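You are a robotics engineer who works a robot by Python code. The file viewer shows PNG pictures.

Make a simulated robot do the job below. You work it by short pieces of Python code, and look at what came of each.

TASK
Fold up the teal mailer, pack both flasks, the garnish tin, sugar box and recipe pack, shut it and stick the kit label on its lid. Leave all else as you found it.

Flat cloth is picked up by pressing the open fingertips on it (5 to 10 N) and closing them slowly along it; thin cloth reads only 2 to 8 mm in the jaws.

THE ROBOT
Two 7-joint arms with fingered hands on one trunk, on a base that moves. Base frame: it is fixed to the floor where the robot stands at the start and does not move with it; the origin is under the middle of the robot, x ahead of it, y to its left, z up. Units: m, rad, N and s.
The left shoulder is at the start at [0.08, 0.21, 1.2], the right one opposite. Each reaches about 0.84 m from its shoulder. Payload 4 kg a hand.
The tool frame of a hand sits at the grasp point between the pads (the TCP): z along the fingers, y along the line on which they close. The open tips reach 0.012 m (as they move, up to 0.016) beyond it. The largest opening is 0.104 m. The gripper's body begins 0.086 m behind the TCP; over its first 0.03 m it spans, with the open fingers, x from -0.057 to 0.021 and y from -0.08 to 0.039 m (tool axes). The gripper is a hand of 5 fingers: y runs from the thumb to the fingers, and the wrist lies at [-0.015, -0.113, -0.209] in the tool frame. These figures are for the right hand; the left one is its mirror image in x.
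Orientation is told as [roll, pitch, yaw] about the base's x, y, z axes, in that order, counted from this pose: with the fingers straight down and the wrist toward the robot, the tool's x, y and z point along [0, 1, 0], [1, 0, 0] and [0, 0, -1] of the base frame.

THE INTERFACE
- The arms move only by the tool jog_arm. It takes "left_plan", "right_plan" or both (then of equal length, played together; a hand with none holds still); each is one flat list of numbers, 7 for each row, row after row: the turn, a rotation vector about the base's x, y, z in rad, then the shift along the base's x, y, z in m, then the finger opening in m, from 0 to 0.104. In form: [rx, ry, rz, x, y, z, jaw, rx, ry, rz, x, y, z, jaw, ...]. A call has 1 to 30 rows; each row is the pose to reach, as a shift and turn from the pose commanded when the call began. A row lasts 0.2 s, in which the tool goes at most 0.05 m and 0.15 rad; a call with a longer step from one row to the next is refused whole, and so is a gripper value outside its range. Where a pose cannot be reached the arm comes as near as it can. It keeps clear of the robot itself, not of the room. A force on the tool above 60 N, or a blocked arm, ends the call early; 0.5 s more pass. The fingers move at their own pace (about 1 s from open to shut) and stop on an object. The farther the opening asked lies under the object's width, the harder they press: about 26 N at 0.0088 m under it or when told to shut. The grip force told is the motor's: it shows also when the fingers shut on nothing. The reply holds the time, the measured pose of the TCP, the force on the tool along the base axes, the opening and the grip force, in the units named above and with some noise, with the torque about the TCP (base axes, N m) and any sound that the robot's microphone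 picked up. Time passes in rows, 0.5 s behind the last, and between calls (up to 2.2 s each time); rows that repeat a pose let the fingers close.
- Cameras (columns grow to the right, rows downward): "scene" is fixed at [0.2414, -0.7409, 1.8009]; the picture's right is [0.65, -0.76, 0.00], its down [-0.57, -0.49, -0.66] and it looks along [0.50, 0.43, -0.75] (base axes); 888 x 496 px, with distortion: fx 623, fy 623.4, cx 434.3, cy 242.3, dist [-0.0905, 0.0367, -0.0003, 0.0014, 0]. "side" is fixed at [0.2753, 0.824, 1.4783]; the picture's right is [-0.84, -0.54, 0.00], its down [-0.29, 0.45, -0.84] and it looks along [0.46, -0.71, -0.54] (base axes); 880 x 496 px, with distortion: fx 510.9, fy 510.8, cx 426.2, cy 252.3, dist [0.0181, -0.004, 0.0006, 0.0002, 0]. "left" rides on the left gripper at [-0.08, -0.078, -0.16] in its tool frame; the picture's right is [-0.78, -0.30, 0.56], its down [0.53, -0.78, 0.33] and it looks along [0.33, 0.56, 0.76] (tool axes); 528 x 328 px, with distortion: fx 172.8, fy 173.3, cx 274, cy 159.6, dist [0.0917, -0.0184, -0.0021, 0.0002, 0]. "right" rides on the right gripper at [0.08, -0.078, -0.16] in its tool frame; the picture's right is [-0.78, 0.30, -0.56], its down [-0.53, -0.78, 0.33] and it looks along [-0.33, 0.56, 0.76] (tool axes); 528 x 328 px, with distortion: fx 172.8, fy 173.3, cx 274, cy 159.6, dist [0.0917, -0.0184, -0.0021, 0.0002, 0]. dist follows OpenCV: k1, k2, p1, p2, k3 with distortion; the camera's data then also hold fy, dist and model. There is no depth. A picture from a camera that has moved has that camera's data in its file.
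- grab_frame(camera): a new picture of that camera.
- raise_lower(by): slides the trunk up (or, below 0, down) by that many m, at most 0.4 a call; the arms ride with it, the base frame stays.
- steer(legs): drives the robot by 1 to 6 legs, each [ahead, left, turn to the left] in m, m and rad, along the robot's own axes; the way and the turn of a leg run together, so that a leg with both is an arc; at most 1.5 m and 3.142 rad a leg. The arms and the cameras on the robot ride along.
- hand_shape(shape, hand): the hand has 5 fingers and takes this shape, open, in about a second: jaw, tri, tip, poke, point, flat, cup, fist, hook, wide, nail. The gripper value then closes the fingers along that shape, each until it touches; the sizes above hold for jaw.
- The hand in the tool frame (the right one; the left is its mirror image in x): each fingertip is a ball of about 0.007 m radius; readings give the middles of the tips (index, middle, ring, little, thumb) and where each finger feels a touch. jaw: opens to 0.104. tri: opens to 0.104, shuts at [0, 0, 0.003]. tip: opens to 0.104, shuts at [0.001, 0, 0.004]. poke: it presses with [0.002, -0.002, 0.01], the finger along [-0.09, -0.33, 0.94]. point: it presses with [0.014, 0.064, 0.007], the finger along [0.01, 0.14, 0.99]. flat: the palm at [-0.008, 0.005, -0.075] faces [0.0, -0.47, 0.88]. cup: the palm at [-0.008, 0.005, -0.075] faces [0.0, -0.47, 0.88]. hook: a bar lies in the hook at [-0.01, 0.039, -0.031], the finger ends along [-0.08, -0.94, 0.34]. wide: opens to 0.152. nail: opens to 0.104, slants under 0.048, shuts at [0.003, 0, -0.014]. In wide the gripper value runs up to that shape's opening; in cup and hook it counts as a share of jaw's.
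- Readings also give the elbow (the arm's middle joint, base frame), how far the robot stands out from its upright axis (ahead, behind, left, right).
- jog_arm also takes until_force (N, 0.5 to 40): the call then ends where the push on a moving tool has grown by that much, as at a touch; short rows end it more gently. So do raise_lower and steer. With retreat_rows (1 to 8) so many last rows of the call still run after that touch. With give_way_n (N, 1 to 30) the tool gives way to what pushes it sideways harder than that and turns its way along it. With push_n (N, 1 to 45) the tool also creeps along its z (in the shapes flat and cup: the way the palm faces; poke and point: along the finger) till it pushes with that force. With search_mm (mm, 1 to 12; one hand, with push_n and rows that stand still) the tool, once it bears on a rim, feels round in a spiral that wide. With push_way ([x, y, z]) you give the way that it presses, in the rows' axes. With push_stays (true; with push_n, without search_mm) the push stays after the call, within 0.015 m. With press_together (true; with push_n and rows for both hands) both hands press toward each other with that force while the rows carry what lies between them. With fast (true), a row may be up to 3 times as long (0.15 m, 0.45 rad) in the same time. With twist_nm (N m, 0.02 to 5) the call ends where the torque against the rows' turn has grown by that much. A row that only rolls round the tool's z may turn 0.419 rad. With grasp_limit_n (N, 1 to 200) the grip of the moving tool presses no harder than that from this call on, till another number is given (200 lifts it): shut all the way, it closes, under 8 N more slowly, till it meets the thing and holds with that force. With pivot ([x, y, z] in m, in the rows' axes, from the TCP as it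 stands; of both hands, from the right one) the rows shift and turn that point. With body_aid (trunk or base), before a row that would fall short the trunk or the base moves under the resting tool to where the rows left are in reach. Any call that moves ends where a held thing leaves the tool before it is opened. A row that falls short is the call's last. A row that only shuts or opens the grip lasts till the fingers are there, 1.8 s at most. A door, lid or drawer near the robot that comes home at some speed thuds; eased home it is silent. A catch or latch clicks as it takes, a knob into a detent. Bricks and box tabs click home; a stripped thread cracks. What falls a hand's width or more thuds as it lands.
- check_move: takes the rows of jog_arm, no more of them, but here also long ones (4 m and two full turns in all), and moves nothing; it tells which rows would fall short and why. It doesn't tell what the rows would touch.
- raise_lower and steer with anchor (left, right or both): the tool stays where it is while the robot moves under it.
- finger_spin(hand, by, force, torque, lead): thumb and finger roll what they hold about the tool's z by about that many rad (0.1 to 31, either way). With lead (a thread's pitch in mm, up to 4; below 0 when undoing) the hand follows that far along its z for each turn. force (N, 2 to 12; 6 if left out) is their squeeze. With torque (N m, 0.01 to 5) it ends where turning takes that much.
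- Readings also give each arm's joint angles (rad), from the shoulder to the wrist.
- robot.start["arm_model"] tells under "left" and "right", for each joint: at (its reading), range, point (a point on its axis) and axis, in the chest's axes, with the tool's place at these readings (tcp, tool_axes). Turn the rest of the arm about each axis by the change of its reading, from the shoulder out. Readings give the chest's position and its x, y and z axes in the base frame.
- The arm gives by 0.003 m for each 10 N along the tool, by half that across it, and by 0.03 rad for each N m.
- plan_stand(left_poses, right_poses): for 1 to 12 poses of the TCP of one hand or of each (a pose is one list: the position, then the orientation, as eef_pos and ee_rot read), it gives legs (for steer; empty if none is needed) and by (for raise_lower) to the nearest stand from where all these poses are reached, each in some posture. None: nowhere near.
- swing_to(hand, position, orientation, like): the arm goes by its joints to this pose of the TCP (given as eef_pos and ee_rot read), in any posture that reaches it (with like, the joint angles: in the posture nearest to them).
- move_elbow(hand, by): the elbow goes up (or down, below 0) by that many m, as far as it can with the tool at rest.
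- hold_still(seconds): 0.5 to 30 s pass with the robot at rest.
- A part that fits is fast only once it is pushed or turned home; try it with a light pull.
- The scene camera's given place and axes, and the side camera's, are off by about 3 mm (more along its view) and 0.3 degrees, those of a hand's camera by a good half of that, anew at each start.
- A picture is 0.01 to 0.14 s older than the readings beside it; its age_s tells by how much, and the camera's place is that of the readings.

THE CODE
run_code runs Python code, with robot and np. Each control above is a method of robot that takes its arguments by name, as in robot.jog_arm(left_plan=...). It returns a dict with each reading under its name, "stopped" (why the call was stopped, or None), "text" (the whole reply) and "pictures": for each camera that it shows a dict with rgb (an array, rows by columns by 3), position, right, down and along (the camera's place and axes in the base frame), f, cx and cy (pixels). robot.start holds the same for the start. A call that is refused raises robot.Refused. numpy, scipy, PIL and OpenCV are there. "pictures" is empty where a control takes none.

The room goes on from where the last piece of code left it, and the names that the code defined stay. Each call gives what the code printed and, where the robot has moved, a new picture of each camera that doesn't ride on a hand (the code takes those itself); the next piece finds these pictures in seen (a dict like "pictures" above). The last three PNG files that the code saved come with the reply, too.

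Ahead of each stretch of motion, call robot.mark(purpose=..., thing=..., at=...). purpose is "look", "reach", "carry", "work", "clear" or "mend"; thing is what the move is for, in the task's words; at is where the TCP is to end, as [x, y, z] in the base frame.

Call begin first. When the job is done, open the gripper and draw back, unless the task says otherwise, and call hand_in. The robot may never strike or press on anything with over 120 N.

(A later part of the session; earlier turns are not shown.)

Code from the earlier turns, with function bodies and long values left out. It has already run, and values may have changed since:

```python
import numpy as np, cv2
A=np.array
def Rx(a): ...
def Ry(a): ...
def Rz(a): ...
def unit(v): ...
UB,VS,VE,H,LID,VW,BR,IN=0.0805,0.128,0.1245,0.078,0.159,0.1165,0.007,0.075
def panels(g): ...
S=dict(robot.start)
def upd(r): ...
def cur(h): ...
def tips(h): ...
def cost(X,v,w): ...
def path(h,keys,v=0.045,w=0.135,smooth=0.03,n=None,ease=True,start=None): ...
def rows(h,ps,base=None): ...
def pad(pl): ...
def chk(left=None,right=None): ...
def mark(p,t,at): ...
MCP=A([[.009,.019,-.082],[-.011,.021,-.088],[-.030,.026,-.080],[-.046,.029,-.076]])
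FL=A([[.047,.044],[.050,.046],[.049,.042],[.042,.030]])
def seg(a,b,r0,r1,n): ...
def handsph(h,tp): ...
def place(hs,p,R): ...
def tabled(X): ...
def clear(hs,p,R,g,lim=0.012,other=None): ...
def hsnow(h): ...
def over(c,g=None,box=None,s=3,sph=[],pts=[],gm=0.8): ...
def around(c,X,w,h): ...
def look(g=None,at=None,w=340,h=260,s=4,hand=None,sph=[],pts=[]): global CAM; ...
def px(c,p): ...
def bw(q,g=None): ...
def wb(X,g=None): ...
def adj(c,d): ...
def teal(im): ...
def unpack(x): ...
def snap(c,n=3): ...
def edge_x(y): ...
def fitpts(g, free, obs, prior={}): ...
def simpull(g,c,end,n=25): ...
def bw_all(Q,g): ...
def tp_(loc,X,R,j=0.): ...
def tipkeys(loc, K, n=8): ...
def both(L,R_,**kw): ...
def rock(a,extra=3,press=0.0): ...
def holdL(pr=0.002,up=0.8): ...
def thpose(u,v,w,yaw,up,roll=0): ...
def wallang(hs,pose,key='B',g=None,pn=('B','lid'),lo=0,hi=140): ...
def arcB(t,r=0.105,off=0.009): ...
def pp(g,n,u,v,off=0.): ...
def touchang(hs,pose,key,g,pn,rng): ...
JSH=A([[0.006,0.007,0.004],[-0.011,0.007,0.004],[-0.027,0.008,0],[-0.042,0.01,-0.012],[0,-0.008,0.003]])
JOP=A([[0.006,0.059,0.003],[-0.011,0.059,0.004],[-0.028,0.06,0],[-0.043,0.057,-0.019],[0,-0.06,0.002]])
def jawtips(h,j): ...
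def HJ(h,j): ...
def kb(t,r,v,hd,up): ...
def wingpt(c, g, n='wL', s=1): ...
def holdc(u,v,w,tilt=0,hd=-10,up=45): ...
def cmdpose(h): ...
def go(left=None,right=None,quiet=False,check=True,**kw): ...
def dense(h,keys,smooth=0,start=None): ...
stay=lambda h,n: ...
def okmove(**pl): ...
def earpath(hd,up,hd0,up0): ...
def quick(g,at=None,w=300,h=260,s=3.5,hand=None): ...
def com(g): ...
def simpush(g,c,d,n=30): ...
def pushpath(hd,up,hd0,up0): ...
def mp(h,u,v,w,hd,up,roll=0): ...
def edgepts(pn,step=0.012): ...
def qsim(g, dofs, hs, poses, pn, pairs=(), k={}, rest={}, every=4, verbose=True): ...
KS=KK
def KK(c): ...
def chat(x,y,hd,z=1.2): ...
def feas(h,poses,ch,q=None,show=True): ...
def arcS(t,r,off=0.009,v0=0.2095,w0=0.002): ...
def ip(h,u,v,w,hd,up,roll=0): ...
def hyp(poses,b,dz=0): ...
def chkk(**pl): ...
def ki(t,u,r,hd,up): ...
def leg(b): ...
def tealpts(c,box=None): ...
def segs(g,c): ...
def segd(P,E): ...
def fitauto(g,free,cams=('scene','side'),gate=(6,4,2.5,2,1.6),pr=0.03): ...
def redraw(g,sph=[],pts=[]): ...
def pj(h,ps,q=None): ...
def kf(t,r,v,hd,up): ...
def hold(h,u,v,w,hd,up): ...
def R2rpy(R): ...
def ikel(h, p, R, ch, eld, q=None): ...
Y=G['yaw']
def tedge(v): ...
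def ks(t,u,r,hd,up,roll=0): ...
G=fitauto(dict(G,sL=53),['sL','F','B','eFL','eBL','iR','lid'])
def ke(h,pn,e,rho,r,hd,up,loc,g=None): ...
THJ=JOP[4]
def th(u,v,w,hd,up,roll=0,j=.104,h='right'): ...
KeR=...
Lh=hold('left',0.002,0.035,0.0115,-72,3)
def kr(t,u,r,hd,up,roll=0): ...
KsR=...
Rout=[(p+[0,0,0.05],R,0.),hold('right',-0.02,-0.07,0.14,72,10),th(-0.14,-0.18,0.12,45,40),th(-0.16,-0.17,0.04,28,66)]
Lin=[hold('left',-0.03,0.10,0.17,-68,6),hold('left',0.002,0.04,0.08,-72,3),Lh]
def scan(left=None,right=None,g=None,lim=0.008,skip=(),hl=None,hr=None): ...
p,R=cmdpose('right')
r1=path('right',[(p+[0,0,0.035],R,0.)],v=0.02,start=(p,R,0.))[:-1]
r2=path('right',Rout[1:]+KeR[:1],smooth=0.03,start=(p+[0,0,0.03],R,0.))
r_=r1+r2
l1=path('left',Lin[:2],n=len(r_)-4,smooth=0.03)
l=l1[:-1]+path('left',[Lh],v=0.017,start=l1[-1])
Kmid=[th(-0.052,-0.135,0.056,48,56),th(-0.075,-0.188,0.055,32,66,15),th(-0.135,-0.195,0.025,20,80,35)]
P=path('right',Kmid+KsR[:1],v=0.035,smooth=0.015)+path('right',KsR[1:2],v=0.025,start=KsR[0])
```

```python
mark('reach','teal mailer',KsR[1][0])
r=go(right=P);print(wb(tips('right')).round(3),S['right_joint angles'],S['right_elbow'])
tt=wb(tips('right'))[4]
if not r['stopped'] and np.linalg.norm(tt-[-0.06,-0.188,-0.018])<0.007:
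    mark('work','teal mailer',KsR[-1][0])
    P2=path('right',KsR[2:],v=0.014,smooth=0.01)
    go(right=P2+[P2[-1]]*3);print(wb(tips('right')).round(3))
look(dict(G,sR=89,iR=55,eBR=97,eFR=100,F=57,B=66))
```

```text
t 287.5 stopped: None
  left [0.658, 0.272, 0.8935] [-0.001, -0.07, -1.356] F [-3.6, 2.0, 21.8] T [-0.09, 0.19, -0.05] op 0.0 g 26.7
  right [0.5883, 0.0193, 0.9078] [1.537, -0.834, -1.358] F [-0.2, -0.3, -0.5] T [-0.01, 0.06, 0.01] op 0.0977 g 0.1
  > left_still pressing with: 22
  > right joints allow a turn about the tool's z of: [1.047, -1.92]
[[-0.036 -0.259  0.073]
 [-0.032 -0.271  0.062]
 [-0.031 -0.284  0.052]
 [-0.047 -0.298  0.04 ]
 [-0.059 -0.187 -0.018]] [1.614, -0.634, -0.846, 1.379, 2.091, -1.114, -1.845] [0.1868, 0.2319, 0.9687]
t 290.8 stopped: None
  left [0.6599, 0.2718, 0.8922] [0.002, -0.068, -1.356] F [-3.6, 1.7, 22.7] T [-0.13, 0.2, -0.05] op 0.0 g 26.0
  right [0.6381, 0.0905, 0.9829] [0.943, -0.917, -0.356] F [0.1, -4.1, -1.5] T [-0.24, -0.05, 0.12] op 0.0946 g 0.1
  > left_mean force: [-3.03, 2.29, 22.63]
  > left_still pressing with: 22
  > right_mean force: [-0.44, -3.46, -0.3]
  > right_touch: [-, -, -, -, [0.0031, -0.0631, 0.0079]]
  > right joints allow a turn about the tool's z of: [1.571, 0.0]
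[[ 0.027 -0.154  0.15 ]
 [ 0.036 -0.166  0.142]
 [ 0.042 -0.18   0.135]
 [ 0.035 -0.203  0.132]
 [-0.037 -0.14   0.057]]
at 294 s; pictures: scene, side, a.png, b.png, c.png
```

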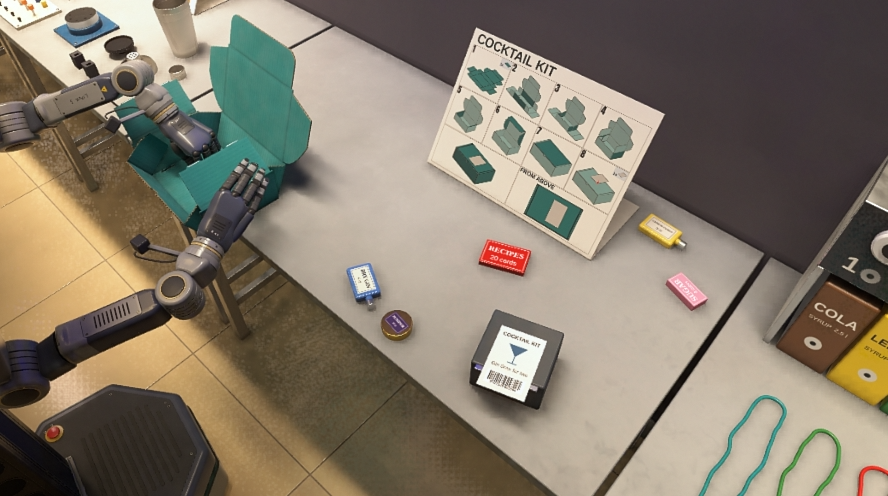

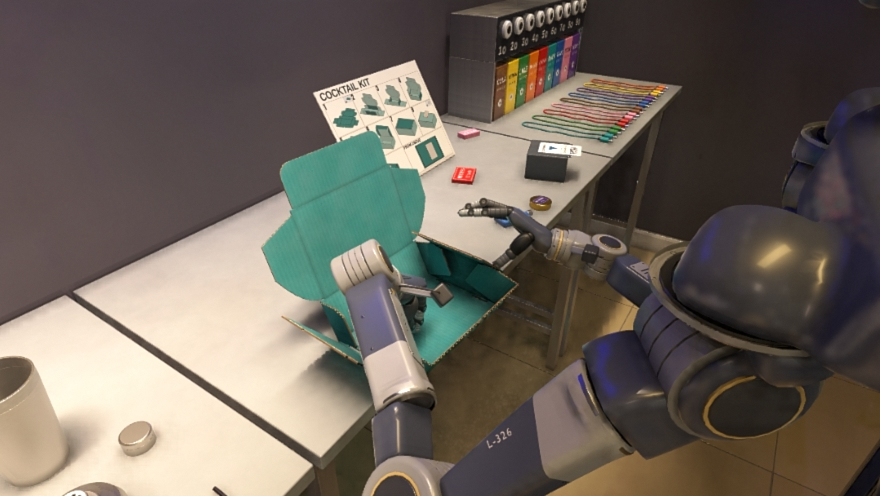

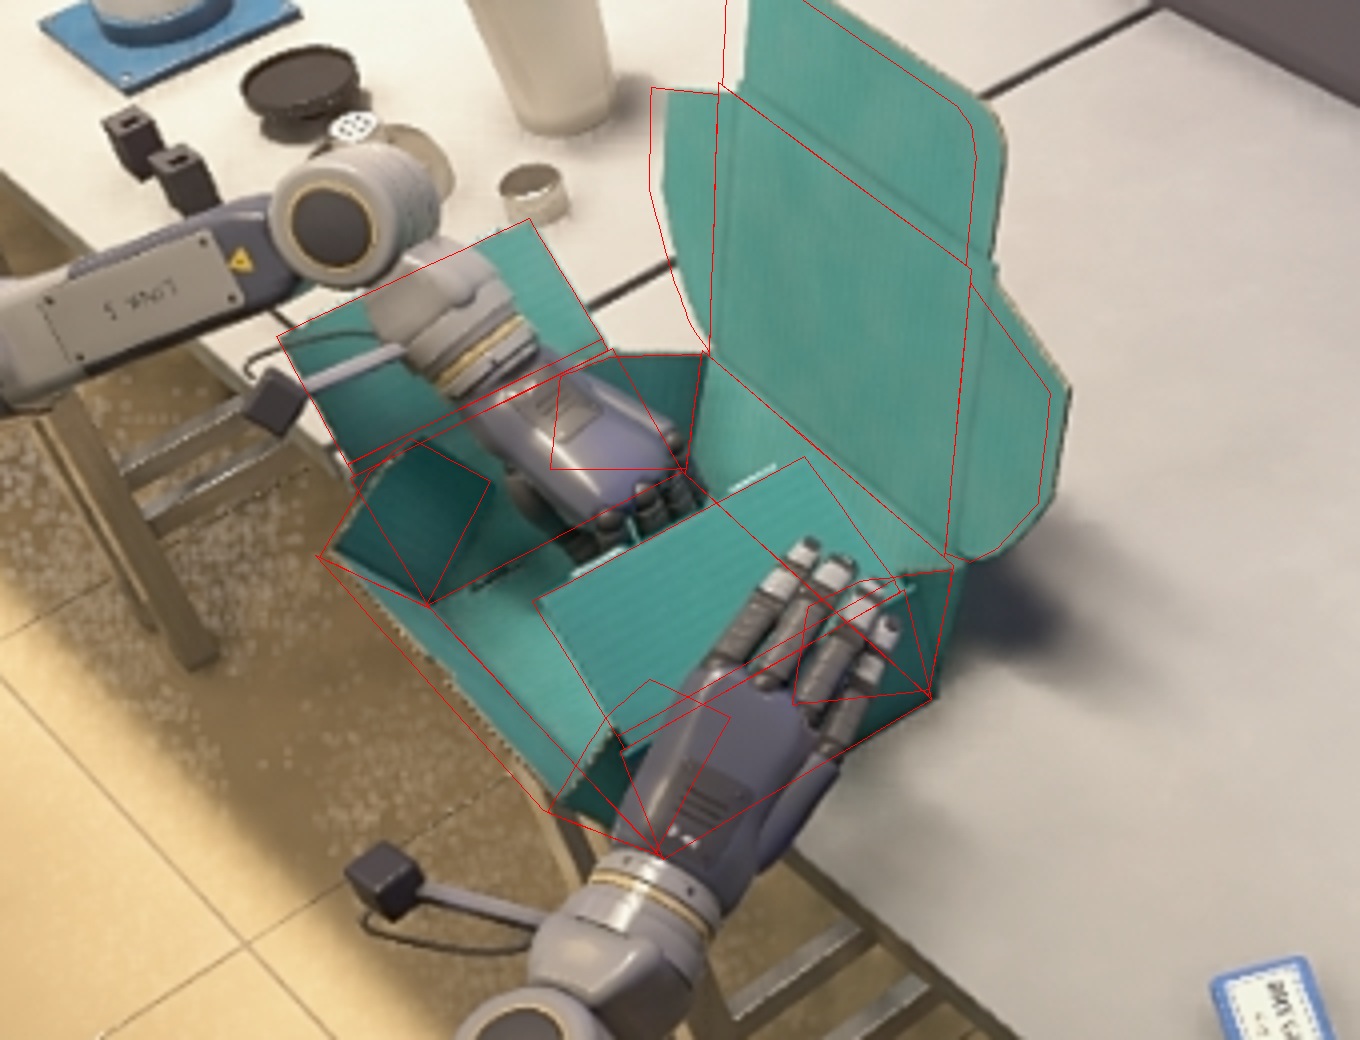

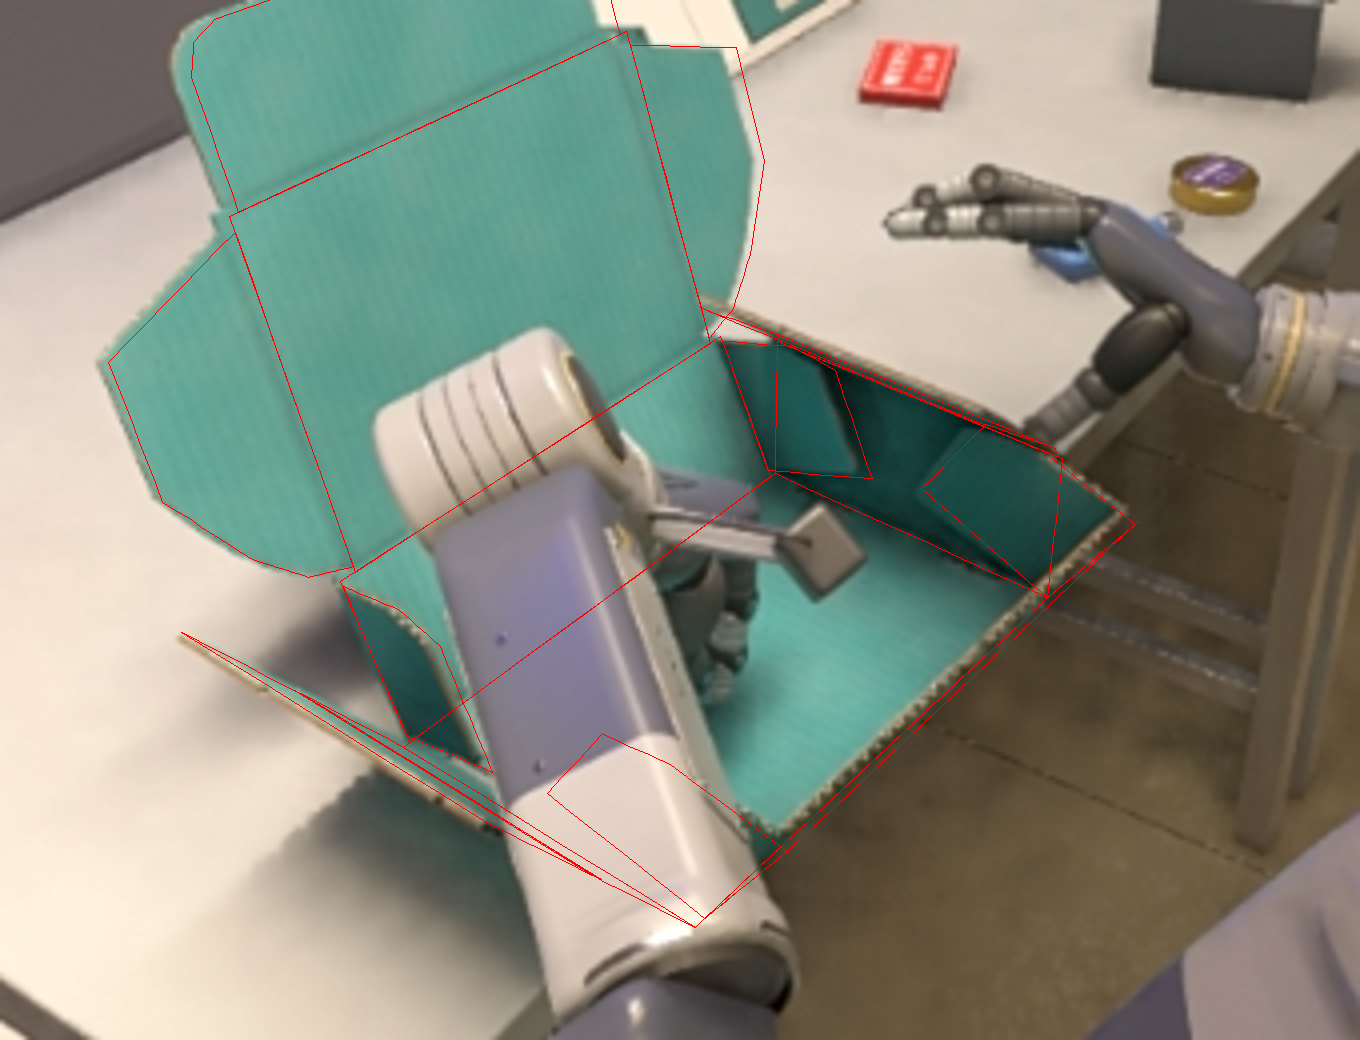

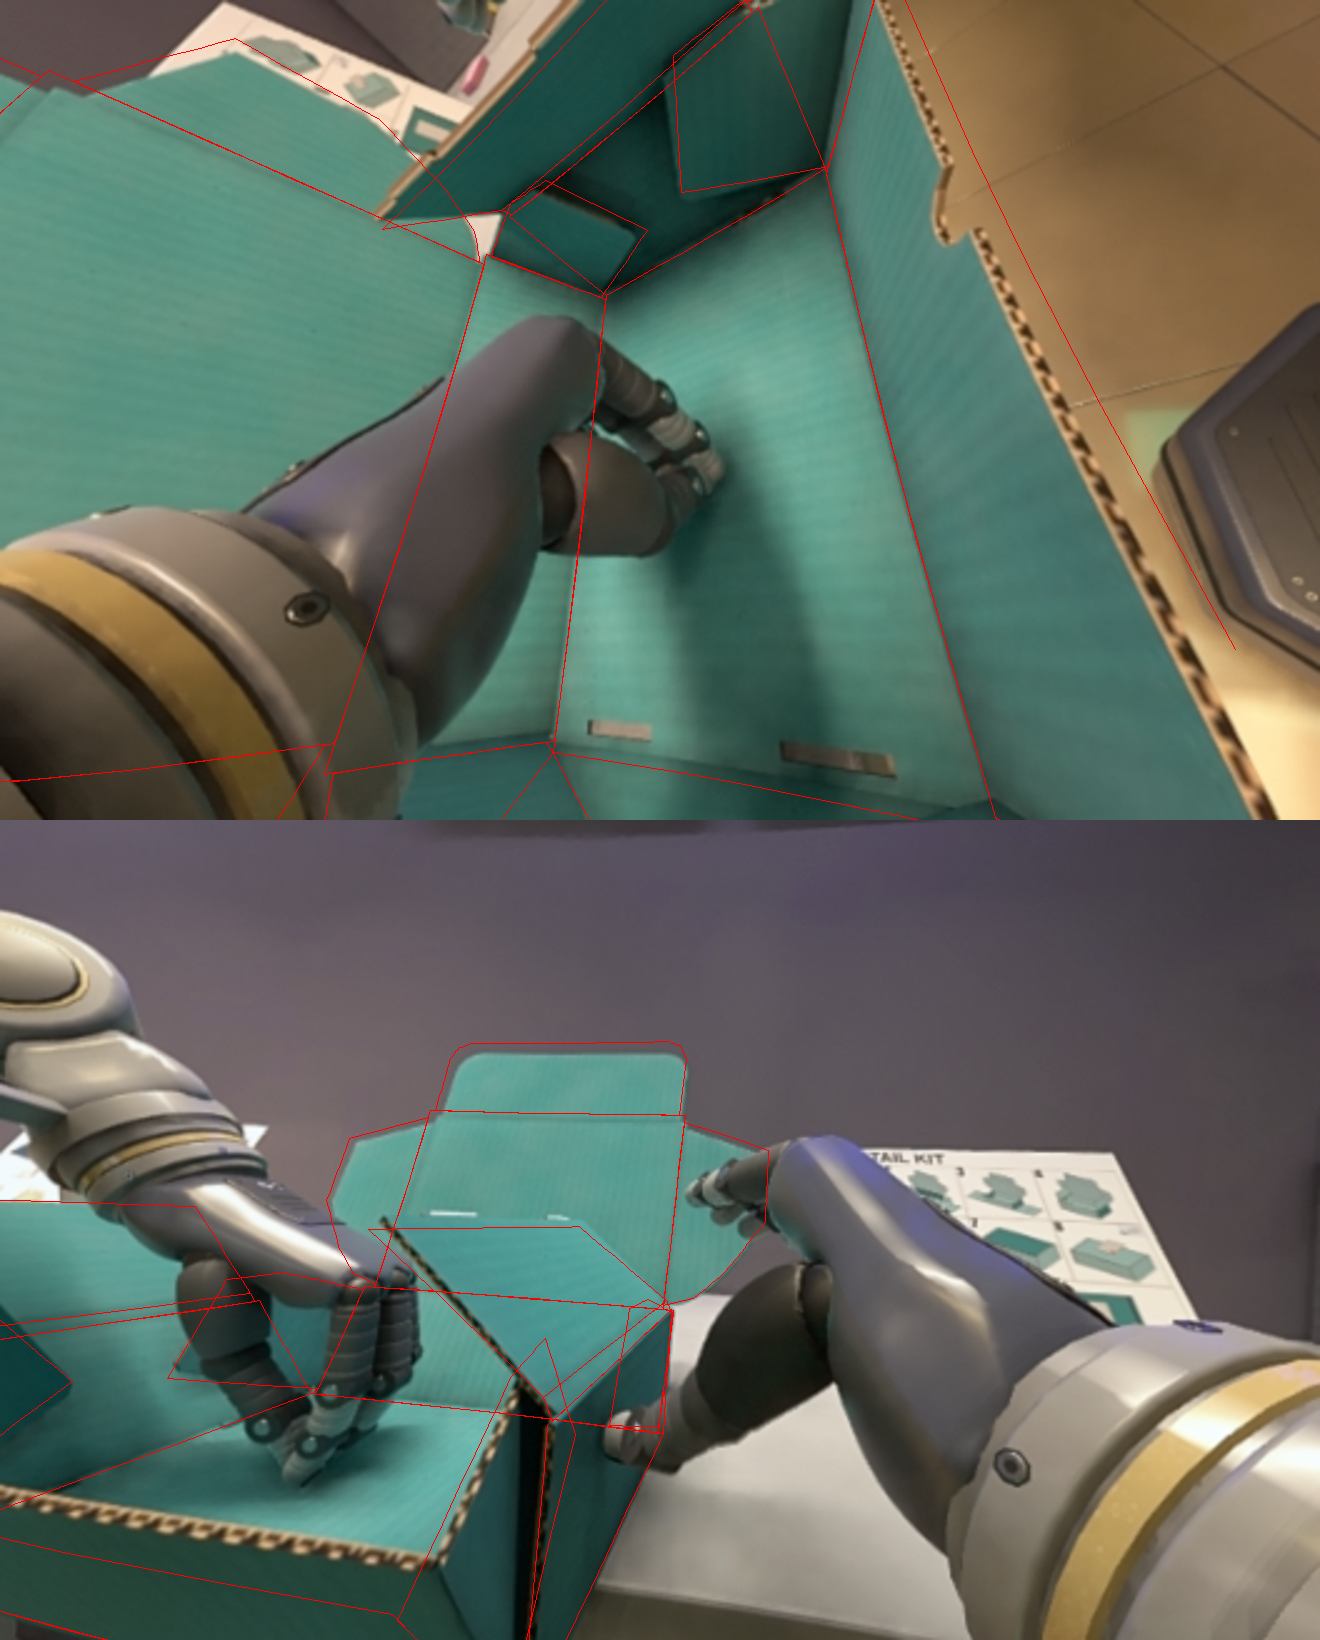

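```python
def align(a,b,za,zb):
    def fr(v,z): v=unit(v);z=A(z,float);z=unit(z-v*(z@v));return np.c_[np.cross(v,z),v,z]
    return fr(b,zb)@fr(a,za).T
def two(h,T_,I_,z,fi=0):
    # pose from thumb tip and finger tip (box frame) and a wished finger direction
    T_,I_=bw(T_),bw(I_);D=np.linalg.norm(I_-T_);js=np.linspace(0,.104,209);d=[np.linalg.norm(jawtips(h,j)[fi]-jawtips(h,j)[4]) for j in js];j=float(np.interp(D,d,js))
    t=jawtips(h,j);R=align(t[fi]-t[4],I_-T_,[0,0,1],Rz(Y)@A(z,float));return (I_-R@t[fi],R,j)
def inn(s,phi,d,u,side='R',off=-0.0087):
    sg=1 if side=='L' else -1
    return wb(pp(dict(G,**{'s'+side:s,'i'+side:phi}),'i'+side,u,sg*(VS+H+BR+d),off))
def fw(F_,r,v,off=-0.009): return wb(pp(dict(G,F=F_),'F',-(UB+r),v,off))
gq=dict(G,sR=47,iR=66,F=58,B=90,eBR=86,eFR=80,eBL=110)
# left hand: pinch of the back left ear
def earpose(B_,e,j,lift=0.,rho=.063,r=.047,gam=10,tilt=8):
    M=panels(dict(G,B=B_,eBL=e))['eBL'][0];Rm=M[:3,:3];X=Rm@A([UB+r+lift,VE+rho,0])+M[:3,3]
    z=-Rm[:,0];y=Rm[:,2];R=np.c_[np.cross(y,z),y,z]@Ry(gam)@Rx(tilt)
    return (X-R@A([0,0,.003]),R,j)
for B_,e,j,lf in ((63,78,.045,.05),(63,78,.04,0),(63,78,0,0),(77,95,0,0),(91,112,0,0)):
    k=earpose(B_,e,j,lf,gam=22);print(B_,wb(k[0]).round(3),'z',(Rz(-Y)@k[1][:,2]).round(2),'y',(Rz(-Y)@k[1][:,1]).round(2),clear(HJ('left',j),k[0],k[1],dict(gq,B=B_,eBL=e),0.015),'| F90',clear(HJ('left',j),k[0],k[1],dict(gq,B=B_,eBL=e,F=90,eFL=88),0.015))
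```

```text
63 [0.07  0.137 0.117] z [-0.07  0.06 -1.  ] y [-0.2  -0.98 -0.04]  | F90 
63 [0.047 0.137 0.073] z [-0.07  0.06 -1.  ] y [-0.2  -0.98 -0.04] sL-thT:5 bL-thT:4 iL-thT:6 | F90 sL-thT:5 bL-thT:4 iL-thT:6
63 [0.047 0.137 0.073] z [-0.07  0.06 -1.  ] y [-0.2  -0.98 -0.04] eBL-idxT:-2 | F90 eBL-idxT:-2
77 [0.029 0.118 0.063] z [ 0.14  0.17 -0.98] y [ 0.11 -0.98 -0.16] eBL-idxT:-2 | F90 eBL-idxT:-2
91 [0.02  0.1   0.049] z [ 0.31  0.27 -0.91] y [ 0.42 -0.9  -0.12] B-litD:13 lid-litP:8 eBL-idxT:-2 | F90 B-litD:13 lid-litP:8 eFL-thP:7 eBL-idxT:-2
at 294 s; pictures: none, as the robot has not moved
```

```python
import inspect
from PIL import Image
ims=[]
for c in ('scene','side','left','right'):
    r=robot.grab_frame(camera=c);p=r['pictures'][c];ims.append(p['rgb'])
print(r['text'][:3000])
Image.fromarray(ims[0]).resize((1776,992),Image.LANCZOS).save('a.png')
Image.fromarray(ims[1]).resize((1760,992),Image.LANCZOS).save('b.png')
Image.fromarray(np.vstack([ims[2],ims[3]])).resize((1056,1312),Image.LANCZOS).save('c.png')
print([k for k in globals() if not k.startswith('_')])
```

```text
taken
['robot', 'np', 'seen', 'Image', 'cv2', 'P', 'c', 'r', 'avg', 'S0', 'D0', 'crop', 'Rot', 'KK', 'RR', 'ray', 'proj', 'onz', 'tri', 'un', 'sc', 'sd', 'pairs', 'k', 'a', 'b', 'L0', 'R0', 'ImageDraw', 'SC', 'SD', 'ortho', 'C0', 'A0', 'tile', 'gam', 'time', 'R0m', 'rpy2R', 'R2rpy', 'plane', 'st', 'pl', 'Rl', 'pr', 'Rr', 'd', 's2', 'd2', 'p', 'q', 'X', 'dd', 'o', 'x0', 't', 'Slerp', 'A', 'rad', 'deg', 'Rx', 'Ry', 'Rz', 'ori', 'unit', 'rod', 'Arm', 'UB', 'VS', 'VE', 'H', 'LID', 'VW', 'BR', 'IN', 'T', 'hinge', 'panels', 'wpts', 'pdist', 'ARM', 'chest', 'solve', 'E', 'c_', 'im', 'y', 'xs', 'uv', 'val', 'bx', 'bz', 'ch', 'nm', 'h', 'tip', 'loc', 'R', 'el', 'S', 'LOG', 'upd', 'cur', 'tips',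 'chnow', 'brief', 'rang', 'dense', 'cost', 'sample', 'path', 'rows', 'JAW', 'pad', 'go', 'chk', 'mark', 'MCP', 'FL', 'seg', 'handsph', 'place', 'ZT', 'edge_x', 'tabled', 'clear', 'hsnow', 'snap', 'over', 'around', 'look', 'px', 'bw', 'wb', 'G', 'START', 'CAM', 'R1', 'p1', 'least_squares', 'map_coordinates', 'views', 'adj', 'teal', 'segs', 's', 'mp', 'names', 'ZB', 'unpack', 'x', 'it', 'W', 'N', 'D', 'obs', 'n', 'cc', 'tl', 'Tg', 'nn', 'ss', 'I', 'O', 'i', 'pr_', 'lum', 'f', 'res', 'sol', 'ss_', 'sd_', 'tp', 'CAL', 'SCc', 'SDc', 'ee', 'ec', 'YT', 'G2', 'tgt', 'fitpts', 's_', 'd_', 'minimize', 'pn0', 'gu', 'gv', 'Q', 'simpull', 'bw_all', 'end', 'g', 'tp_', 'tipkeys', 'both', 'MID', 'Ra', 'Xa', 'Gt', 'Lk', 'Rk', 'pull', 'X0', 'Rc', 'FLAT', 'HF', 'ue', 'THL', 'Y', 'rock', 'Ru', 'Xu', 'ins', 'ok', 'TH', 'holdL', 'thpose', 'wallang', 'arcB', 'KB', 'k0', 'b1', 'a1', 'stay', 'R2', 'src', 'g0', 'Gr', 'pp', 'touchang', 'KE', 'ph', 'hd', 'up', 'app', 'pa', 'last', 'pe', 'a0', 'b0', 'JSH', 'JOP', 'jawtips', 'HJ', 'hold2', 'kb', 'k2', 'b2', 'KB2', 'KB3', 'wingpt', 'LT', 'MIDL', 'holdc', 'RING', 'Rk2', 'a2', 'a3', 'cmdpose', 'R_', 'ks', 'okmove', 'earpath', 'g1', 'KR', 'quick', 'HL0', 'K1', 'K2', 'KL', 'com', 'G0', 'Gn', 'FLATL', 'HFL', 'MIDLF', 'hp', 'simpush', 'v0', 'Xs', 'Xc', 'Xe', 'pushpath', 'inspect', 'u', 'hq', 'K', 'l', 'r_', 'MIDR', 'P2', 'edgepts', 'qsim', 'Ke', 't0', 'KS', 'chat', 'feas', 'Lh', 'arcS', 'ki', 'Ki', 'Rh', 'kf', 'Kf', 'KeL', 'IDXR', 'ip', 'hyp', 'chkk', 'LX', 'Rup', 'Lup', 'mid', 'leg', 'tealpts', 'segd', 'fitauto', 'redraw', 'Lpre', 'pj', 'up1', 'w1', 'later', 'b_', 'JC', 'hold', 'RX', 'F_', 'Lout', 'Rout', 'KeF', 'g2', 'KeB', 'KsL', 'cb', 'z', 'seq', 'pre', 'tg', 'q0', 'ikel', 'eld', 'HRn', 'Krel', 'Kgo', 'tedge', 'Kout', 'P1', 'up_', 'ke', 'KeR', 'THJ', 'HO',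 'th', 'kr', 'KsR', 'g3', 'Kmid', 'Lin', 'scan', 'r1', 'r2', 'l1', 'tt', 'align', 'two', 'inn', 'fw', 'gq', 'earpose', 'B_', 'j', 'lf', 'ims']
at 296 s; pictures: a.png, b.png, c.png
```

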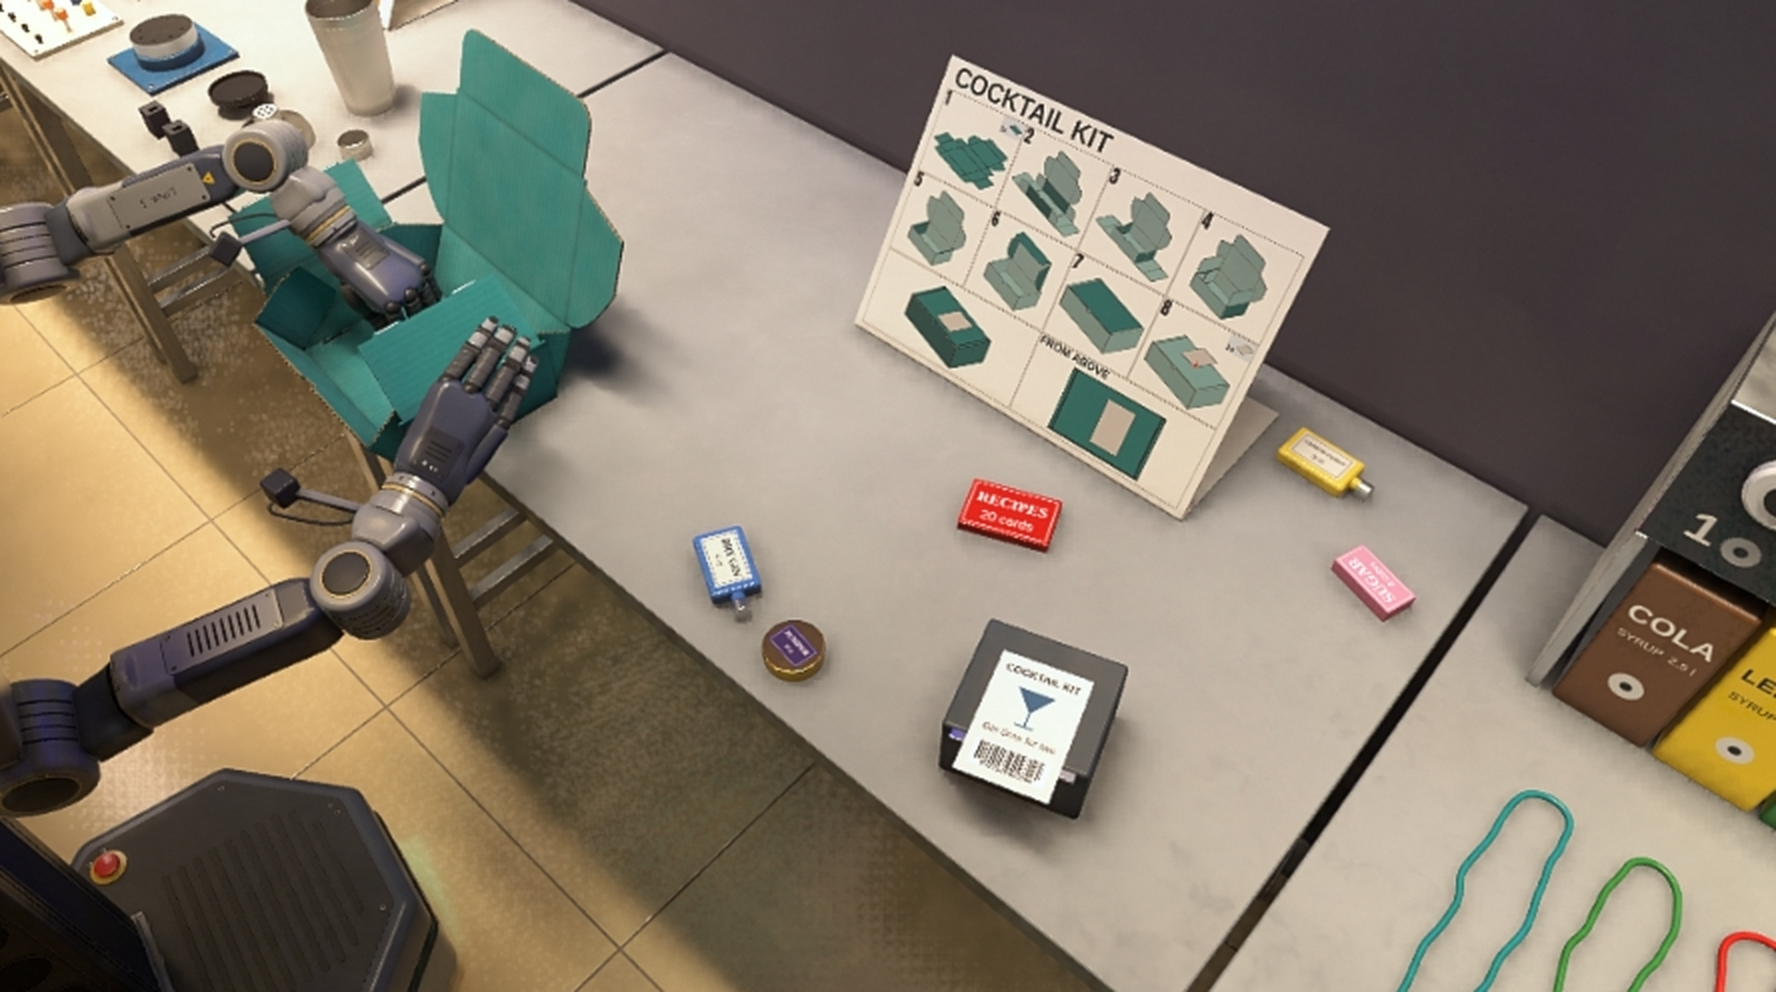

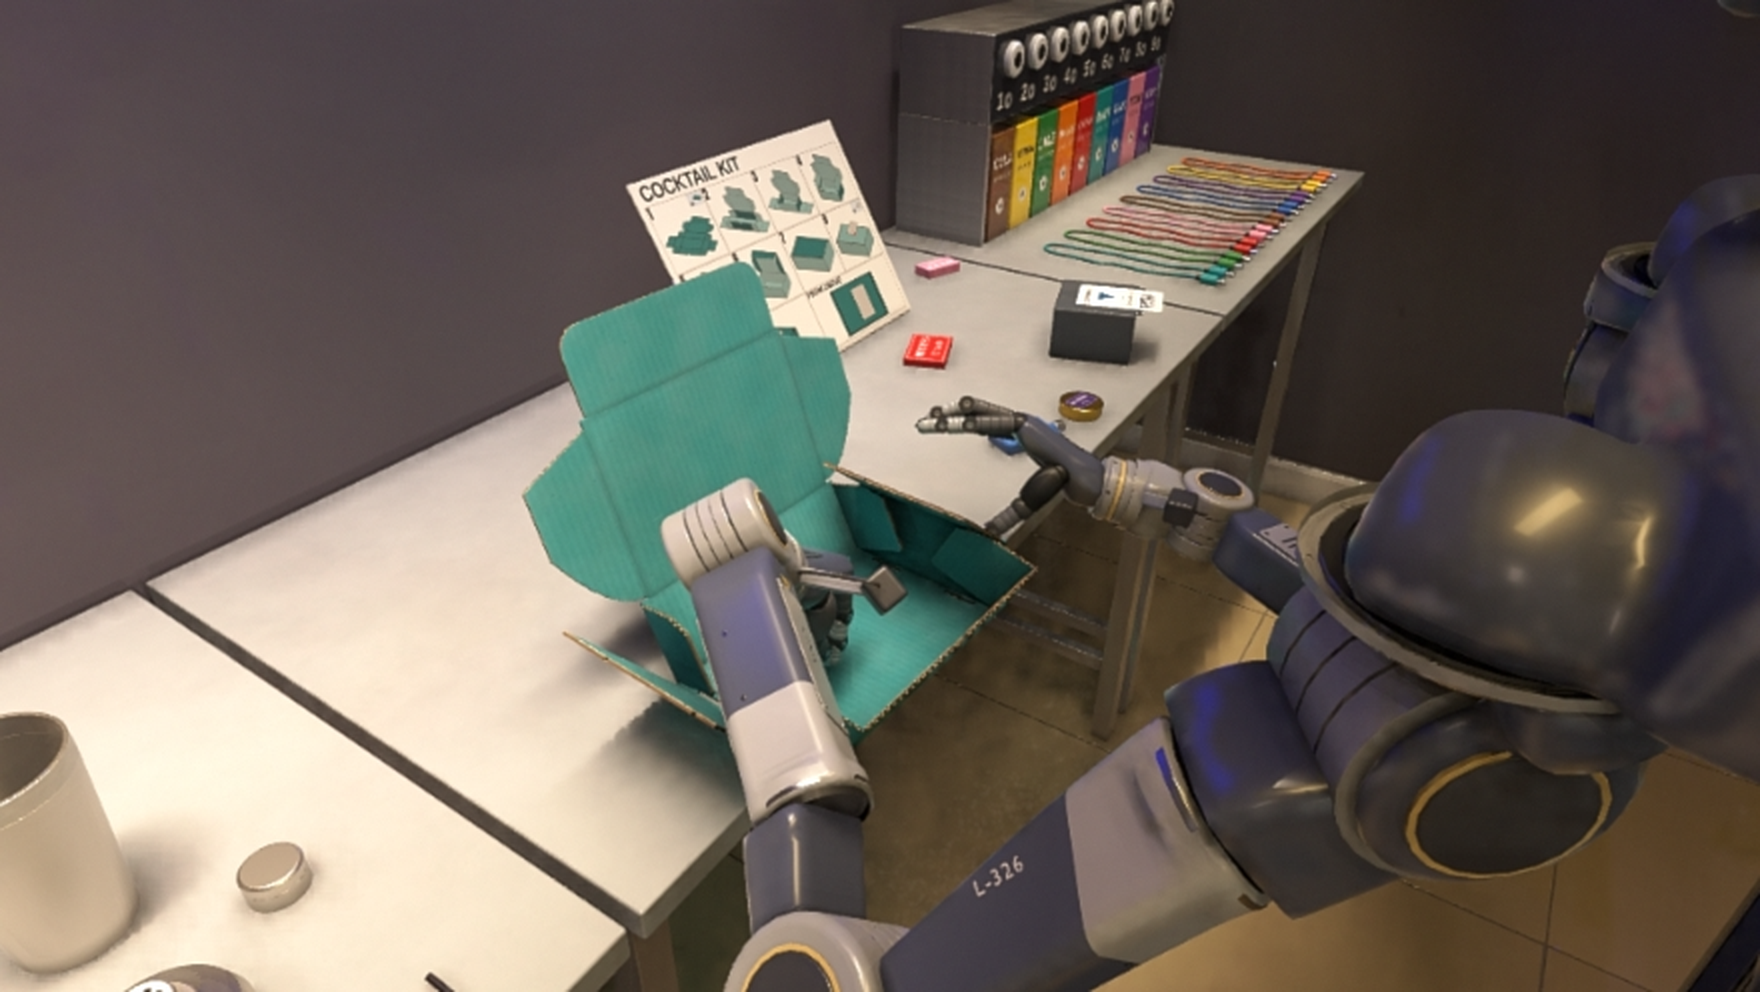

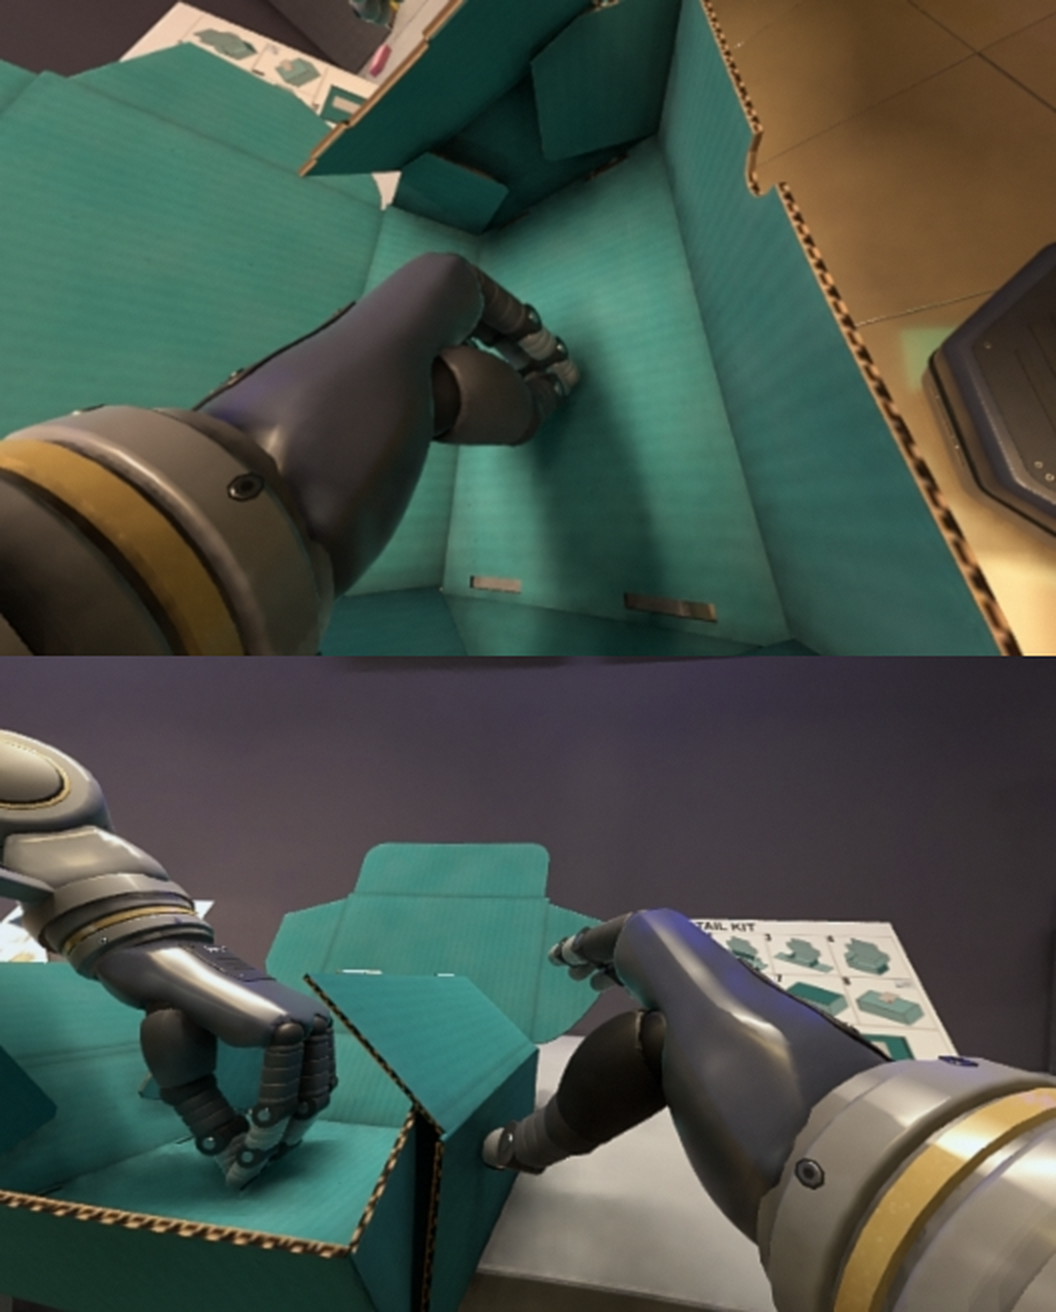

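```python
print({k:v for k,v in S.items() if k not in('text','pictures')})
r=upd(robot.hold_still(seconds=2));print(r['text'])
print('THJ',THJ);print('MCP',MCP,FL);print('JOP',JOP,'JSH',JSH)
hs=HJ('right',.104);print(type(hs),len(hs));print(hs if len(hs)<200 else hs[:5])
print(UB,VS,VE,H,LID,VW,BR,IN)
for k,v in panels(G).items(): print(k,np.round(v[1],4).tolist())
print(KS)
```

```text
rist_torque: [-0.15, 0.18, -0.04]
left_opening: 0.0
left_grasp_force: 26.2
left_shape: jaw
left_fingertips: [[-0.0065, 0.004, 0.003], [0.0098, 0.0016, 0.0033], [0.0278, 0.0038, 0.0012], [0.0418, 0.0045, -0.0114], [-0.0006, 0.0015, 0.0]]
left_joint angles: [0.752, 0.897, -1.147, 1.457, -1.866, 1.264, 2.443]
left_elbow: [0.4317, 0.5889, 1.0056]
right_eef_pos: [0.6382, 0.091, 0.983]
right_ee_rot: [0.946, -0.916, -0.359]
right_contact_force: [-0.4, -3.9, -0.2]
right_mean force: [-0.4, -3.1, -0.62]
right_wrist_torque: [-0.2, 0.01, 0.05]
right_opening: 0.0941
right_grasp_force: 0.1
right_shape: jaw
right_fingertips: [[0.0052, 0.0583, 0.0021], [-0.0117, 0.0588, 0.0023], [-0.0283, 0.0595, -0.0005], [-0.0429, 0.0564, -0.0191], [-0.0002, -0.0555, 0.0022]]
right_touch: [-, -, -, -, [0.0038, -0.0631, 0.0089]]
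right_joint angles: [1.834, -0.182, -1.649, 1.679, 1.541, -0.775, -1.068]
right_elbow: [0.1584, 0.1025, 0.907]
trunk travel left (down, up): [-0.575, 0.265]
robot x, y, heading: [0.1222, 0.2703, -0.217]
stands out: [0.606, 0.27, 0.455, 0.29]
chest position: [0.1202, 0.2679, 1.1997]
chest axes: [[0.9772, -0.2121, 0.0004], [0.2121, 0.9772, 0.0003], [-0.0005, -0.0002, 1.0]]
THJ [ 0.    -0.06   0.002]
MCP [[ 0.009  0.019 -0.082]
 [-0.011  0.021 -0.088]
 [-0.03   0.026 -0.08 ]
 [-0.046  0.029 -0.076]] [[0.047 0.044]
 [0.05  0.046]
 [0.049 0.042]
 [0.042 0.03 ]]
JOP [[ 0.006  0.059  0.003]
 [-0.011  0.059  0.004]
 [-0.028  0.06   0.   ]
 [-0.043  0.057 -0.019]
 [ 0.    -0.06   0.002]] JSH [[ 0.006  0.007  0.004]
 [-0.011  0.007  0.004]
 [-0.027  0.008  0.   ]
 [-0.042  0.01  -0.012]
 [ 0.    -0.008  0.003]]
<class 'tuple'> 2
(array([[ 0.009 ,  0.019 , -0.082 ,  0.0095],
       [ 0.0087,  0.0231, -0.0732,  0.0093],
       [ 0.0084,  0.0273, -0.0644,  0.0091],
       [ 0.0081,  0.0314, -0.0557,  0.0089],
       [ 0.0078,  0.0355, -0.0469,  0.0087],
       [ 0.0075,  0.0397, -0.0381,  0.0085],
       [ 0.0072,  0.0429, -0.0312,  0.008 ],
       [ 0.007 ,  0.0461, -0.0244,  0.0078],
       [ 0.0067,  0.0493, -0.0175,  0.0076],
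       [ 0.0065,  0.0526, -0.0107,  0.0074],
       [ 0.0062,  0.0558, -0.0038,  0.0072],
       [ 0.006 ,  0.059 ,  0.003 ,  0.007 ],
       [-0.011 ,  0.021 , -0.088 ,  0.0095],
       [-0.011 ,  0.025 , -0.0784,  0.0093],
       [-0.011 ,  0.0289, -0.0688,  0.0091],
       [-0.011 ,  0.0329, -0.0592,  0.0089],
       [-0.011 ,  0.0368, -0.0497,  0.0087],
       [-0.011 ,  0.0408, -0.0401,  0.0085],
       [-0.011 ,  0.0438, -0.0327,  0.008 ],
       [-0.011 ,  0.0469, -0.0254,  0.0078],
       [-0.011 ,  0.0499, -0.018 ,  0.0076],
       [-0.011 ,  0.0529, -0.0107,  0.0074],
       [-0.011 ,  0.056 , -0.0033,  0.0072],
       [-0.011 ,  0.059 ,  0.004 ,  0.007 ],
       [-0.03  ,  0.026 , -0.08  ,  0.0095],
       [-0.0298,  0.0318, -0.0722,  0.0093],
       [-0.0296,  0.0376, -0.0644,  0.0091],
       [-0.0293,  0.0433, -0.0566,  0.0089],
       [-0.0291,  0.0491, -0.0489,  0.0087],
       [-0.0289,  0.0549, -0.0411,  0.0085],
       [-0.0288,  0.0558, -0.0342,  0.008 ],
       [-0.0286,  0.0566, -0.0274,  0.0078],
       [-0.0285,  0.0575, -0.0205,  0.0076],
       [-0.0283,  0.0583, -0.0137,  0.0074],
       [-0.0282,  0.0592, -0.0068,  0.0072],
       [-0.028 ,  0.06  ,  0.    ,  0.007 ],
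       [-0.046 ,  0.029 , -0.076 ,  0.0095],
       [-0.0456,  0.0349, -0.0703,  0.0093],
       [-0.0453,  0.0409, -0.0647,  0.0091],
       [-0.0449,  0.0468, -0.059 ,  0.0089],
       [-0.0445,  0.0527, -0.0533,  0.0087],
       [-0.0442,  0.0587, -0.0476,  0.0085],
       [-0.044 ,  0.0584, -0.0429,  0.008 ],
       [-0.0438,  0.0581, -0.0381,  0.0078],
       [-0.0436,  0.0578, -0.0333,  0.0076],
       [-0.0434,  0.0576, -0.0285,  0.0074],
       [-0.0432,  0.0573, -0.0238,  0.0072],
       [-0.043 ,  0.057 , -0.019 ,  0.007 ],
       [ 0.    , -0.027 , -0.097 ,  0.017 ],
       [ 0.    , -0.0314, -0.0867,  0.0159],
       [ 0.    , -0.0358, -0.0764,  0.0147],
       [ 0.    , -0.0403, -0.0661,  0.0136],
       [ 0.    , -0.0447, -0.0557,  0.0124],
       [ 0.    , -0.0491, -0.0454,  0.0113],
       [ 0.    , -0.0535, -0.0351,  0.0101],
       [ 0.    , -0.0579, -0.0248,  0.009 ],
       [ 0.    , -0.0586, -0.0159,  0.0085],
       [ 0.    , -0.0593, -0.0069,  0.008 ],
       [ 0.    , -0.06  ,  0.002 ,  0.0075],
       [ 0.0002, -0.042 , -0.118 ,  0.02  ],
       [ 0.0016, -0.0265, -0.11  ,  0.0187],
       [ 0.0031, -0.011 , -0.102 ,  0.0175],
       [ 0.0046,  0.0045, -0.094 ,  0.0163],
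       [ 0.006 ,  0.02  , -0.086 ,  0.015 ],
       [-0.0152, -0.042 , -0.118 ,  0.02  ],
       [-0.0154, -0.0265, -0.11  ,  0.0187],
       [-0.0156, -0.011 , -0.102 ,  0.0175],
       [-0.0158,  0.0045, -0.094 ,  0.0163],
       [-0.016 ,  0.02  , -0.086 ,  0.015 ],
       [-0.032 , -0.042 , -0.118 ,  0.02  ],
       [-0.034 , -0.0265, -0.11  ,  0.0187],
       [-0.036 , -0.011 , -0.102 ,  0.0175],
       [-0.038 ,  0.0045, -0.094 ,  0.0163],
       [-0.04  ,  0.02  , -0.086 ,  0.015 ],
       [-0.015 , -0.06  , -0.138 ,  0.037 ],
       [-0.015 , -0.082 , -0.167 ,  0.038 ],
       [-0.03  , -0.113 , -0.209 ,  0.042 ],
       [ 0.    , -0.113 , -0.209 ,  0.042 ],
       [ 0.083 , -0.082 , -0.166 ,  0.024 ],
       [ 0.05  , -0.075 , -0.16  ,  0.012 ]]), ['idxP', 'idxP', 'idxP', 'idxP', 'idxP', 'idxP', 'idxD', 'idxD', 'idxD', 'idxD', 'idxD', 'idxT', 'midP', 'midP', 'midP', 'midP', 'midP', 'midP', 'midD', 'midD', 'midD', 'midD', 'midD', 'midT', 'ringP', 'ringP', 'ringP', 'ringP', 'ringP', 'ringP', 'ringD', 'ringD', 'ringD', 'ringD', 'ringD', 'ringT', 'litP', 'litP', 'litP', 'litP', 'litP', 'litP', 'litD', 'litD', 'litD', 'litD', 'litD', 'litT', 'thP', 'thP', 'thP', 'thP', 'thP', 'thP', 'thP', 'thP', 'thD', 'thD', 'thT', 'palm', 'palm', 'palm', 'palm', 'palm', 'palm', 'palm', 'palm', 'palm', 'palm', 'palm', 'palm', 'palm', 'palm', 'palm', 'flange', 'flange', 'wrist', 'wrist', 'cam', 'cam'])
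0.0805 0.128 0.1245 0.078 0.159 0.1165 0.007 0.075
bot [[-0.0805, -0.128, 0.0], [0.0805, -0.128, 0.0], [0.0805, 0.128, 0.0], [-0.0805, 0.128, 0.0]]
F [[-0.1585, -0.1245, 0.0], [-0.0805, -0.1245, 0.0], [-0.0805, 0.1245, 0.0], [-0.1585, 0.1245, 0.0]]
B [[0.0805, -0.1245, 0.0], [0.1585, -0.1245, 0.0], [0.1585, 0.1245, 0.0], [0.0805, 0.1245, 0.0]]
lid [[0.1585, -0.1165, 0.0], [0.3175, -0.1165, 0.0], [0.3175, 0.1165, 0.0], [0.1585, 0.1165, 0.0]]
tuck [[0.3175, -0.112, 0.0], [0.3725, -0.112, 0.0], [0.3845, -0.106, 0.0], [0.3895, -0.094, 0.0], [0.3895, 0.094, 0.0], [0.3845, 0.106, 0.0], [0.3725, 0.112, 0.0], [0.3175, 0.112, 0.0]]
eFL [[-0.084, 0.1245, 0.0], [-0.084, 0.2015, 0.0], [-0.141, 0.2015, 0.0], [-0.153, 0.176, 0.0], [-0.156, 0.1245, 0.0]]
eBL [[0.084, 0.1245, 0.0], [0.084, 0.2015, 0.0], [0.141, 0.2015, 0.0], [0.153, 0.176, 0.0], [0.156, 0.1245, 0.0]]
wL [[0.161, 0.1165, 0.0], [0.168, 0.138, 0.0], [0.188, 0.159, 0.0], [0.228, 0.186, 0.0], [0.287, 0.186, 0.0], [0.311, 0.1165, 0.0]]
sL [[-0.0805, 0.128, 0.0], [0.0805, 0.128, 0.0], [0.0805, 0.206, 0.0], [-0.0805, 0.206, 0.0]]
bL [[-0.078, 0.206, 0.0], [0.078, 0.206, 0.0], [0.078, 0.213, 0.0], [-0.078, 0.213, 0.0]]
iL [[-0.078, 0.213, 0.0], [0.078, 0.213, 0.0], [0.0755, 0.288, 0.0], [-0.0755, 0.288, 0.0]]
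eFR [[-0.084, -0.1245, 0.0], [-0.084, -0.2015, 0.0], [-0.141, -0.2015, 0.0], [-0.153, -0.176, 0.0], [-0.156, -0.1245, 0.0]]
eBR [[0.084, -0.1245, 0.0], [0.084, -0.2015, 0.0], [0.141, -0.2015, 0.0], [0.153, -0.176, 0.0], [0.156, -0.1245, 0.0]]
wR [[0.161, -0.1165, 0.0], [0.168, -0.138, 0.0], [0.188, -0.159, 0.0], [0.228, -0.186, 0.0], [0.287, -0.186, 0.0], [0.311, -0.1165, 0.0]]
sR [[-0.0805, -0.128, 0.0], [0.0805, -0.128, 0.0], [0.0805, -0.206, 0.0], [-0.0805, -0.206, 0.0]]
bR [[-0.078, -0.206, 0.0], [0.078, -0.206, 0.0], [0.078, -0.213, 0.0], [-0.078, -0.213, 0.0]]
iR [[-0.078, -0.213, 0.0], [0.078, -0.213, 0.0], [0.0755, -0.288, 0.0], [-0.0755, -0.288, 0.0]]
{'B': 0.15, 'F': 0.14, 'lid': 0.5, 'tuck': 0.14, 'sL': 0.1, 'sR': 0.1, 'iL': 0.06, 'iR': 0.06, 'eFL': 0.05, 'eFR': 0.05, 'eBL': 0.05, 'eBR': 0.05, 'wL': 0.1, 'wR': 0.1}
at 301 s; pictures: scene, side
```

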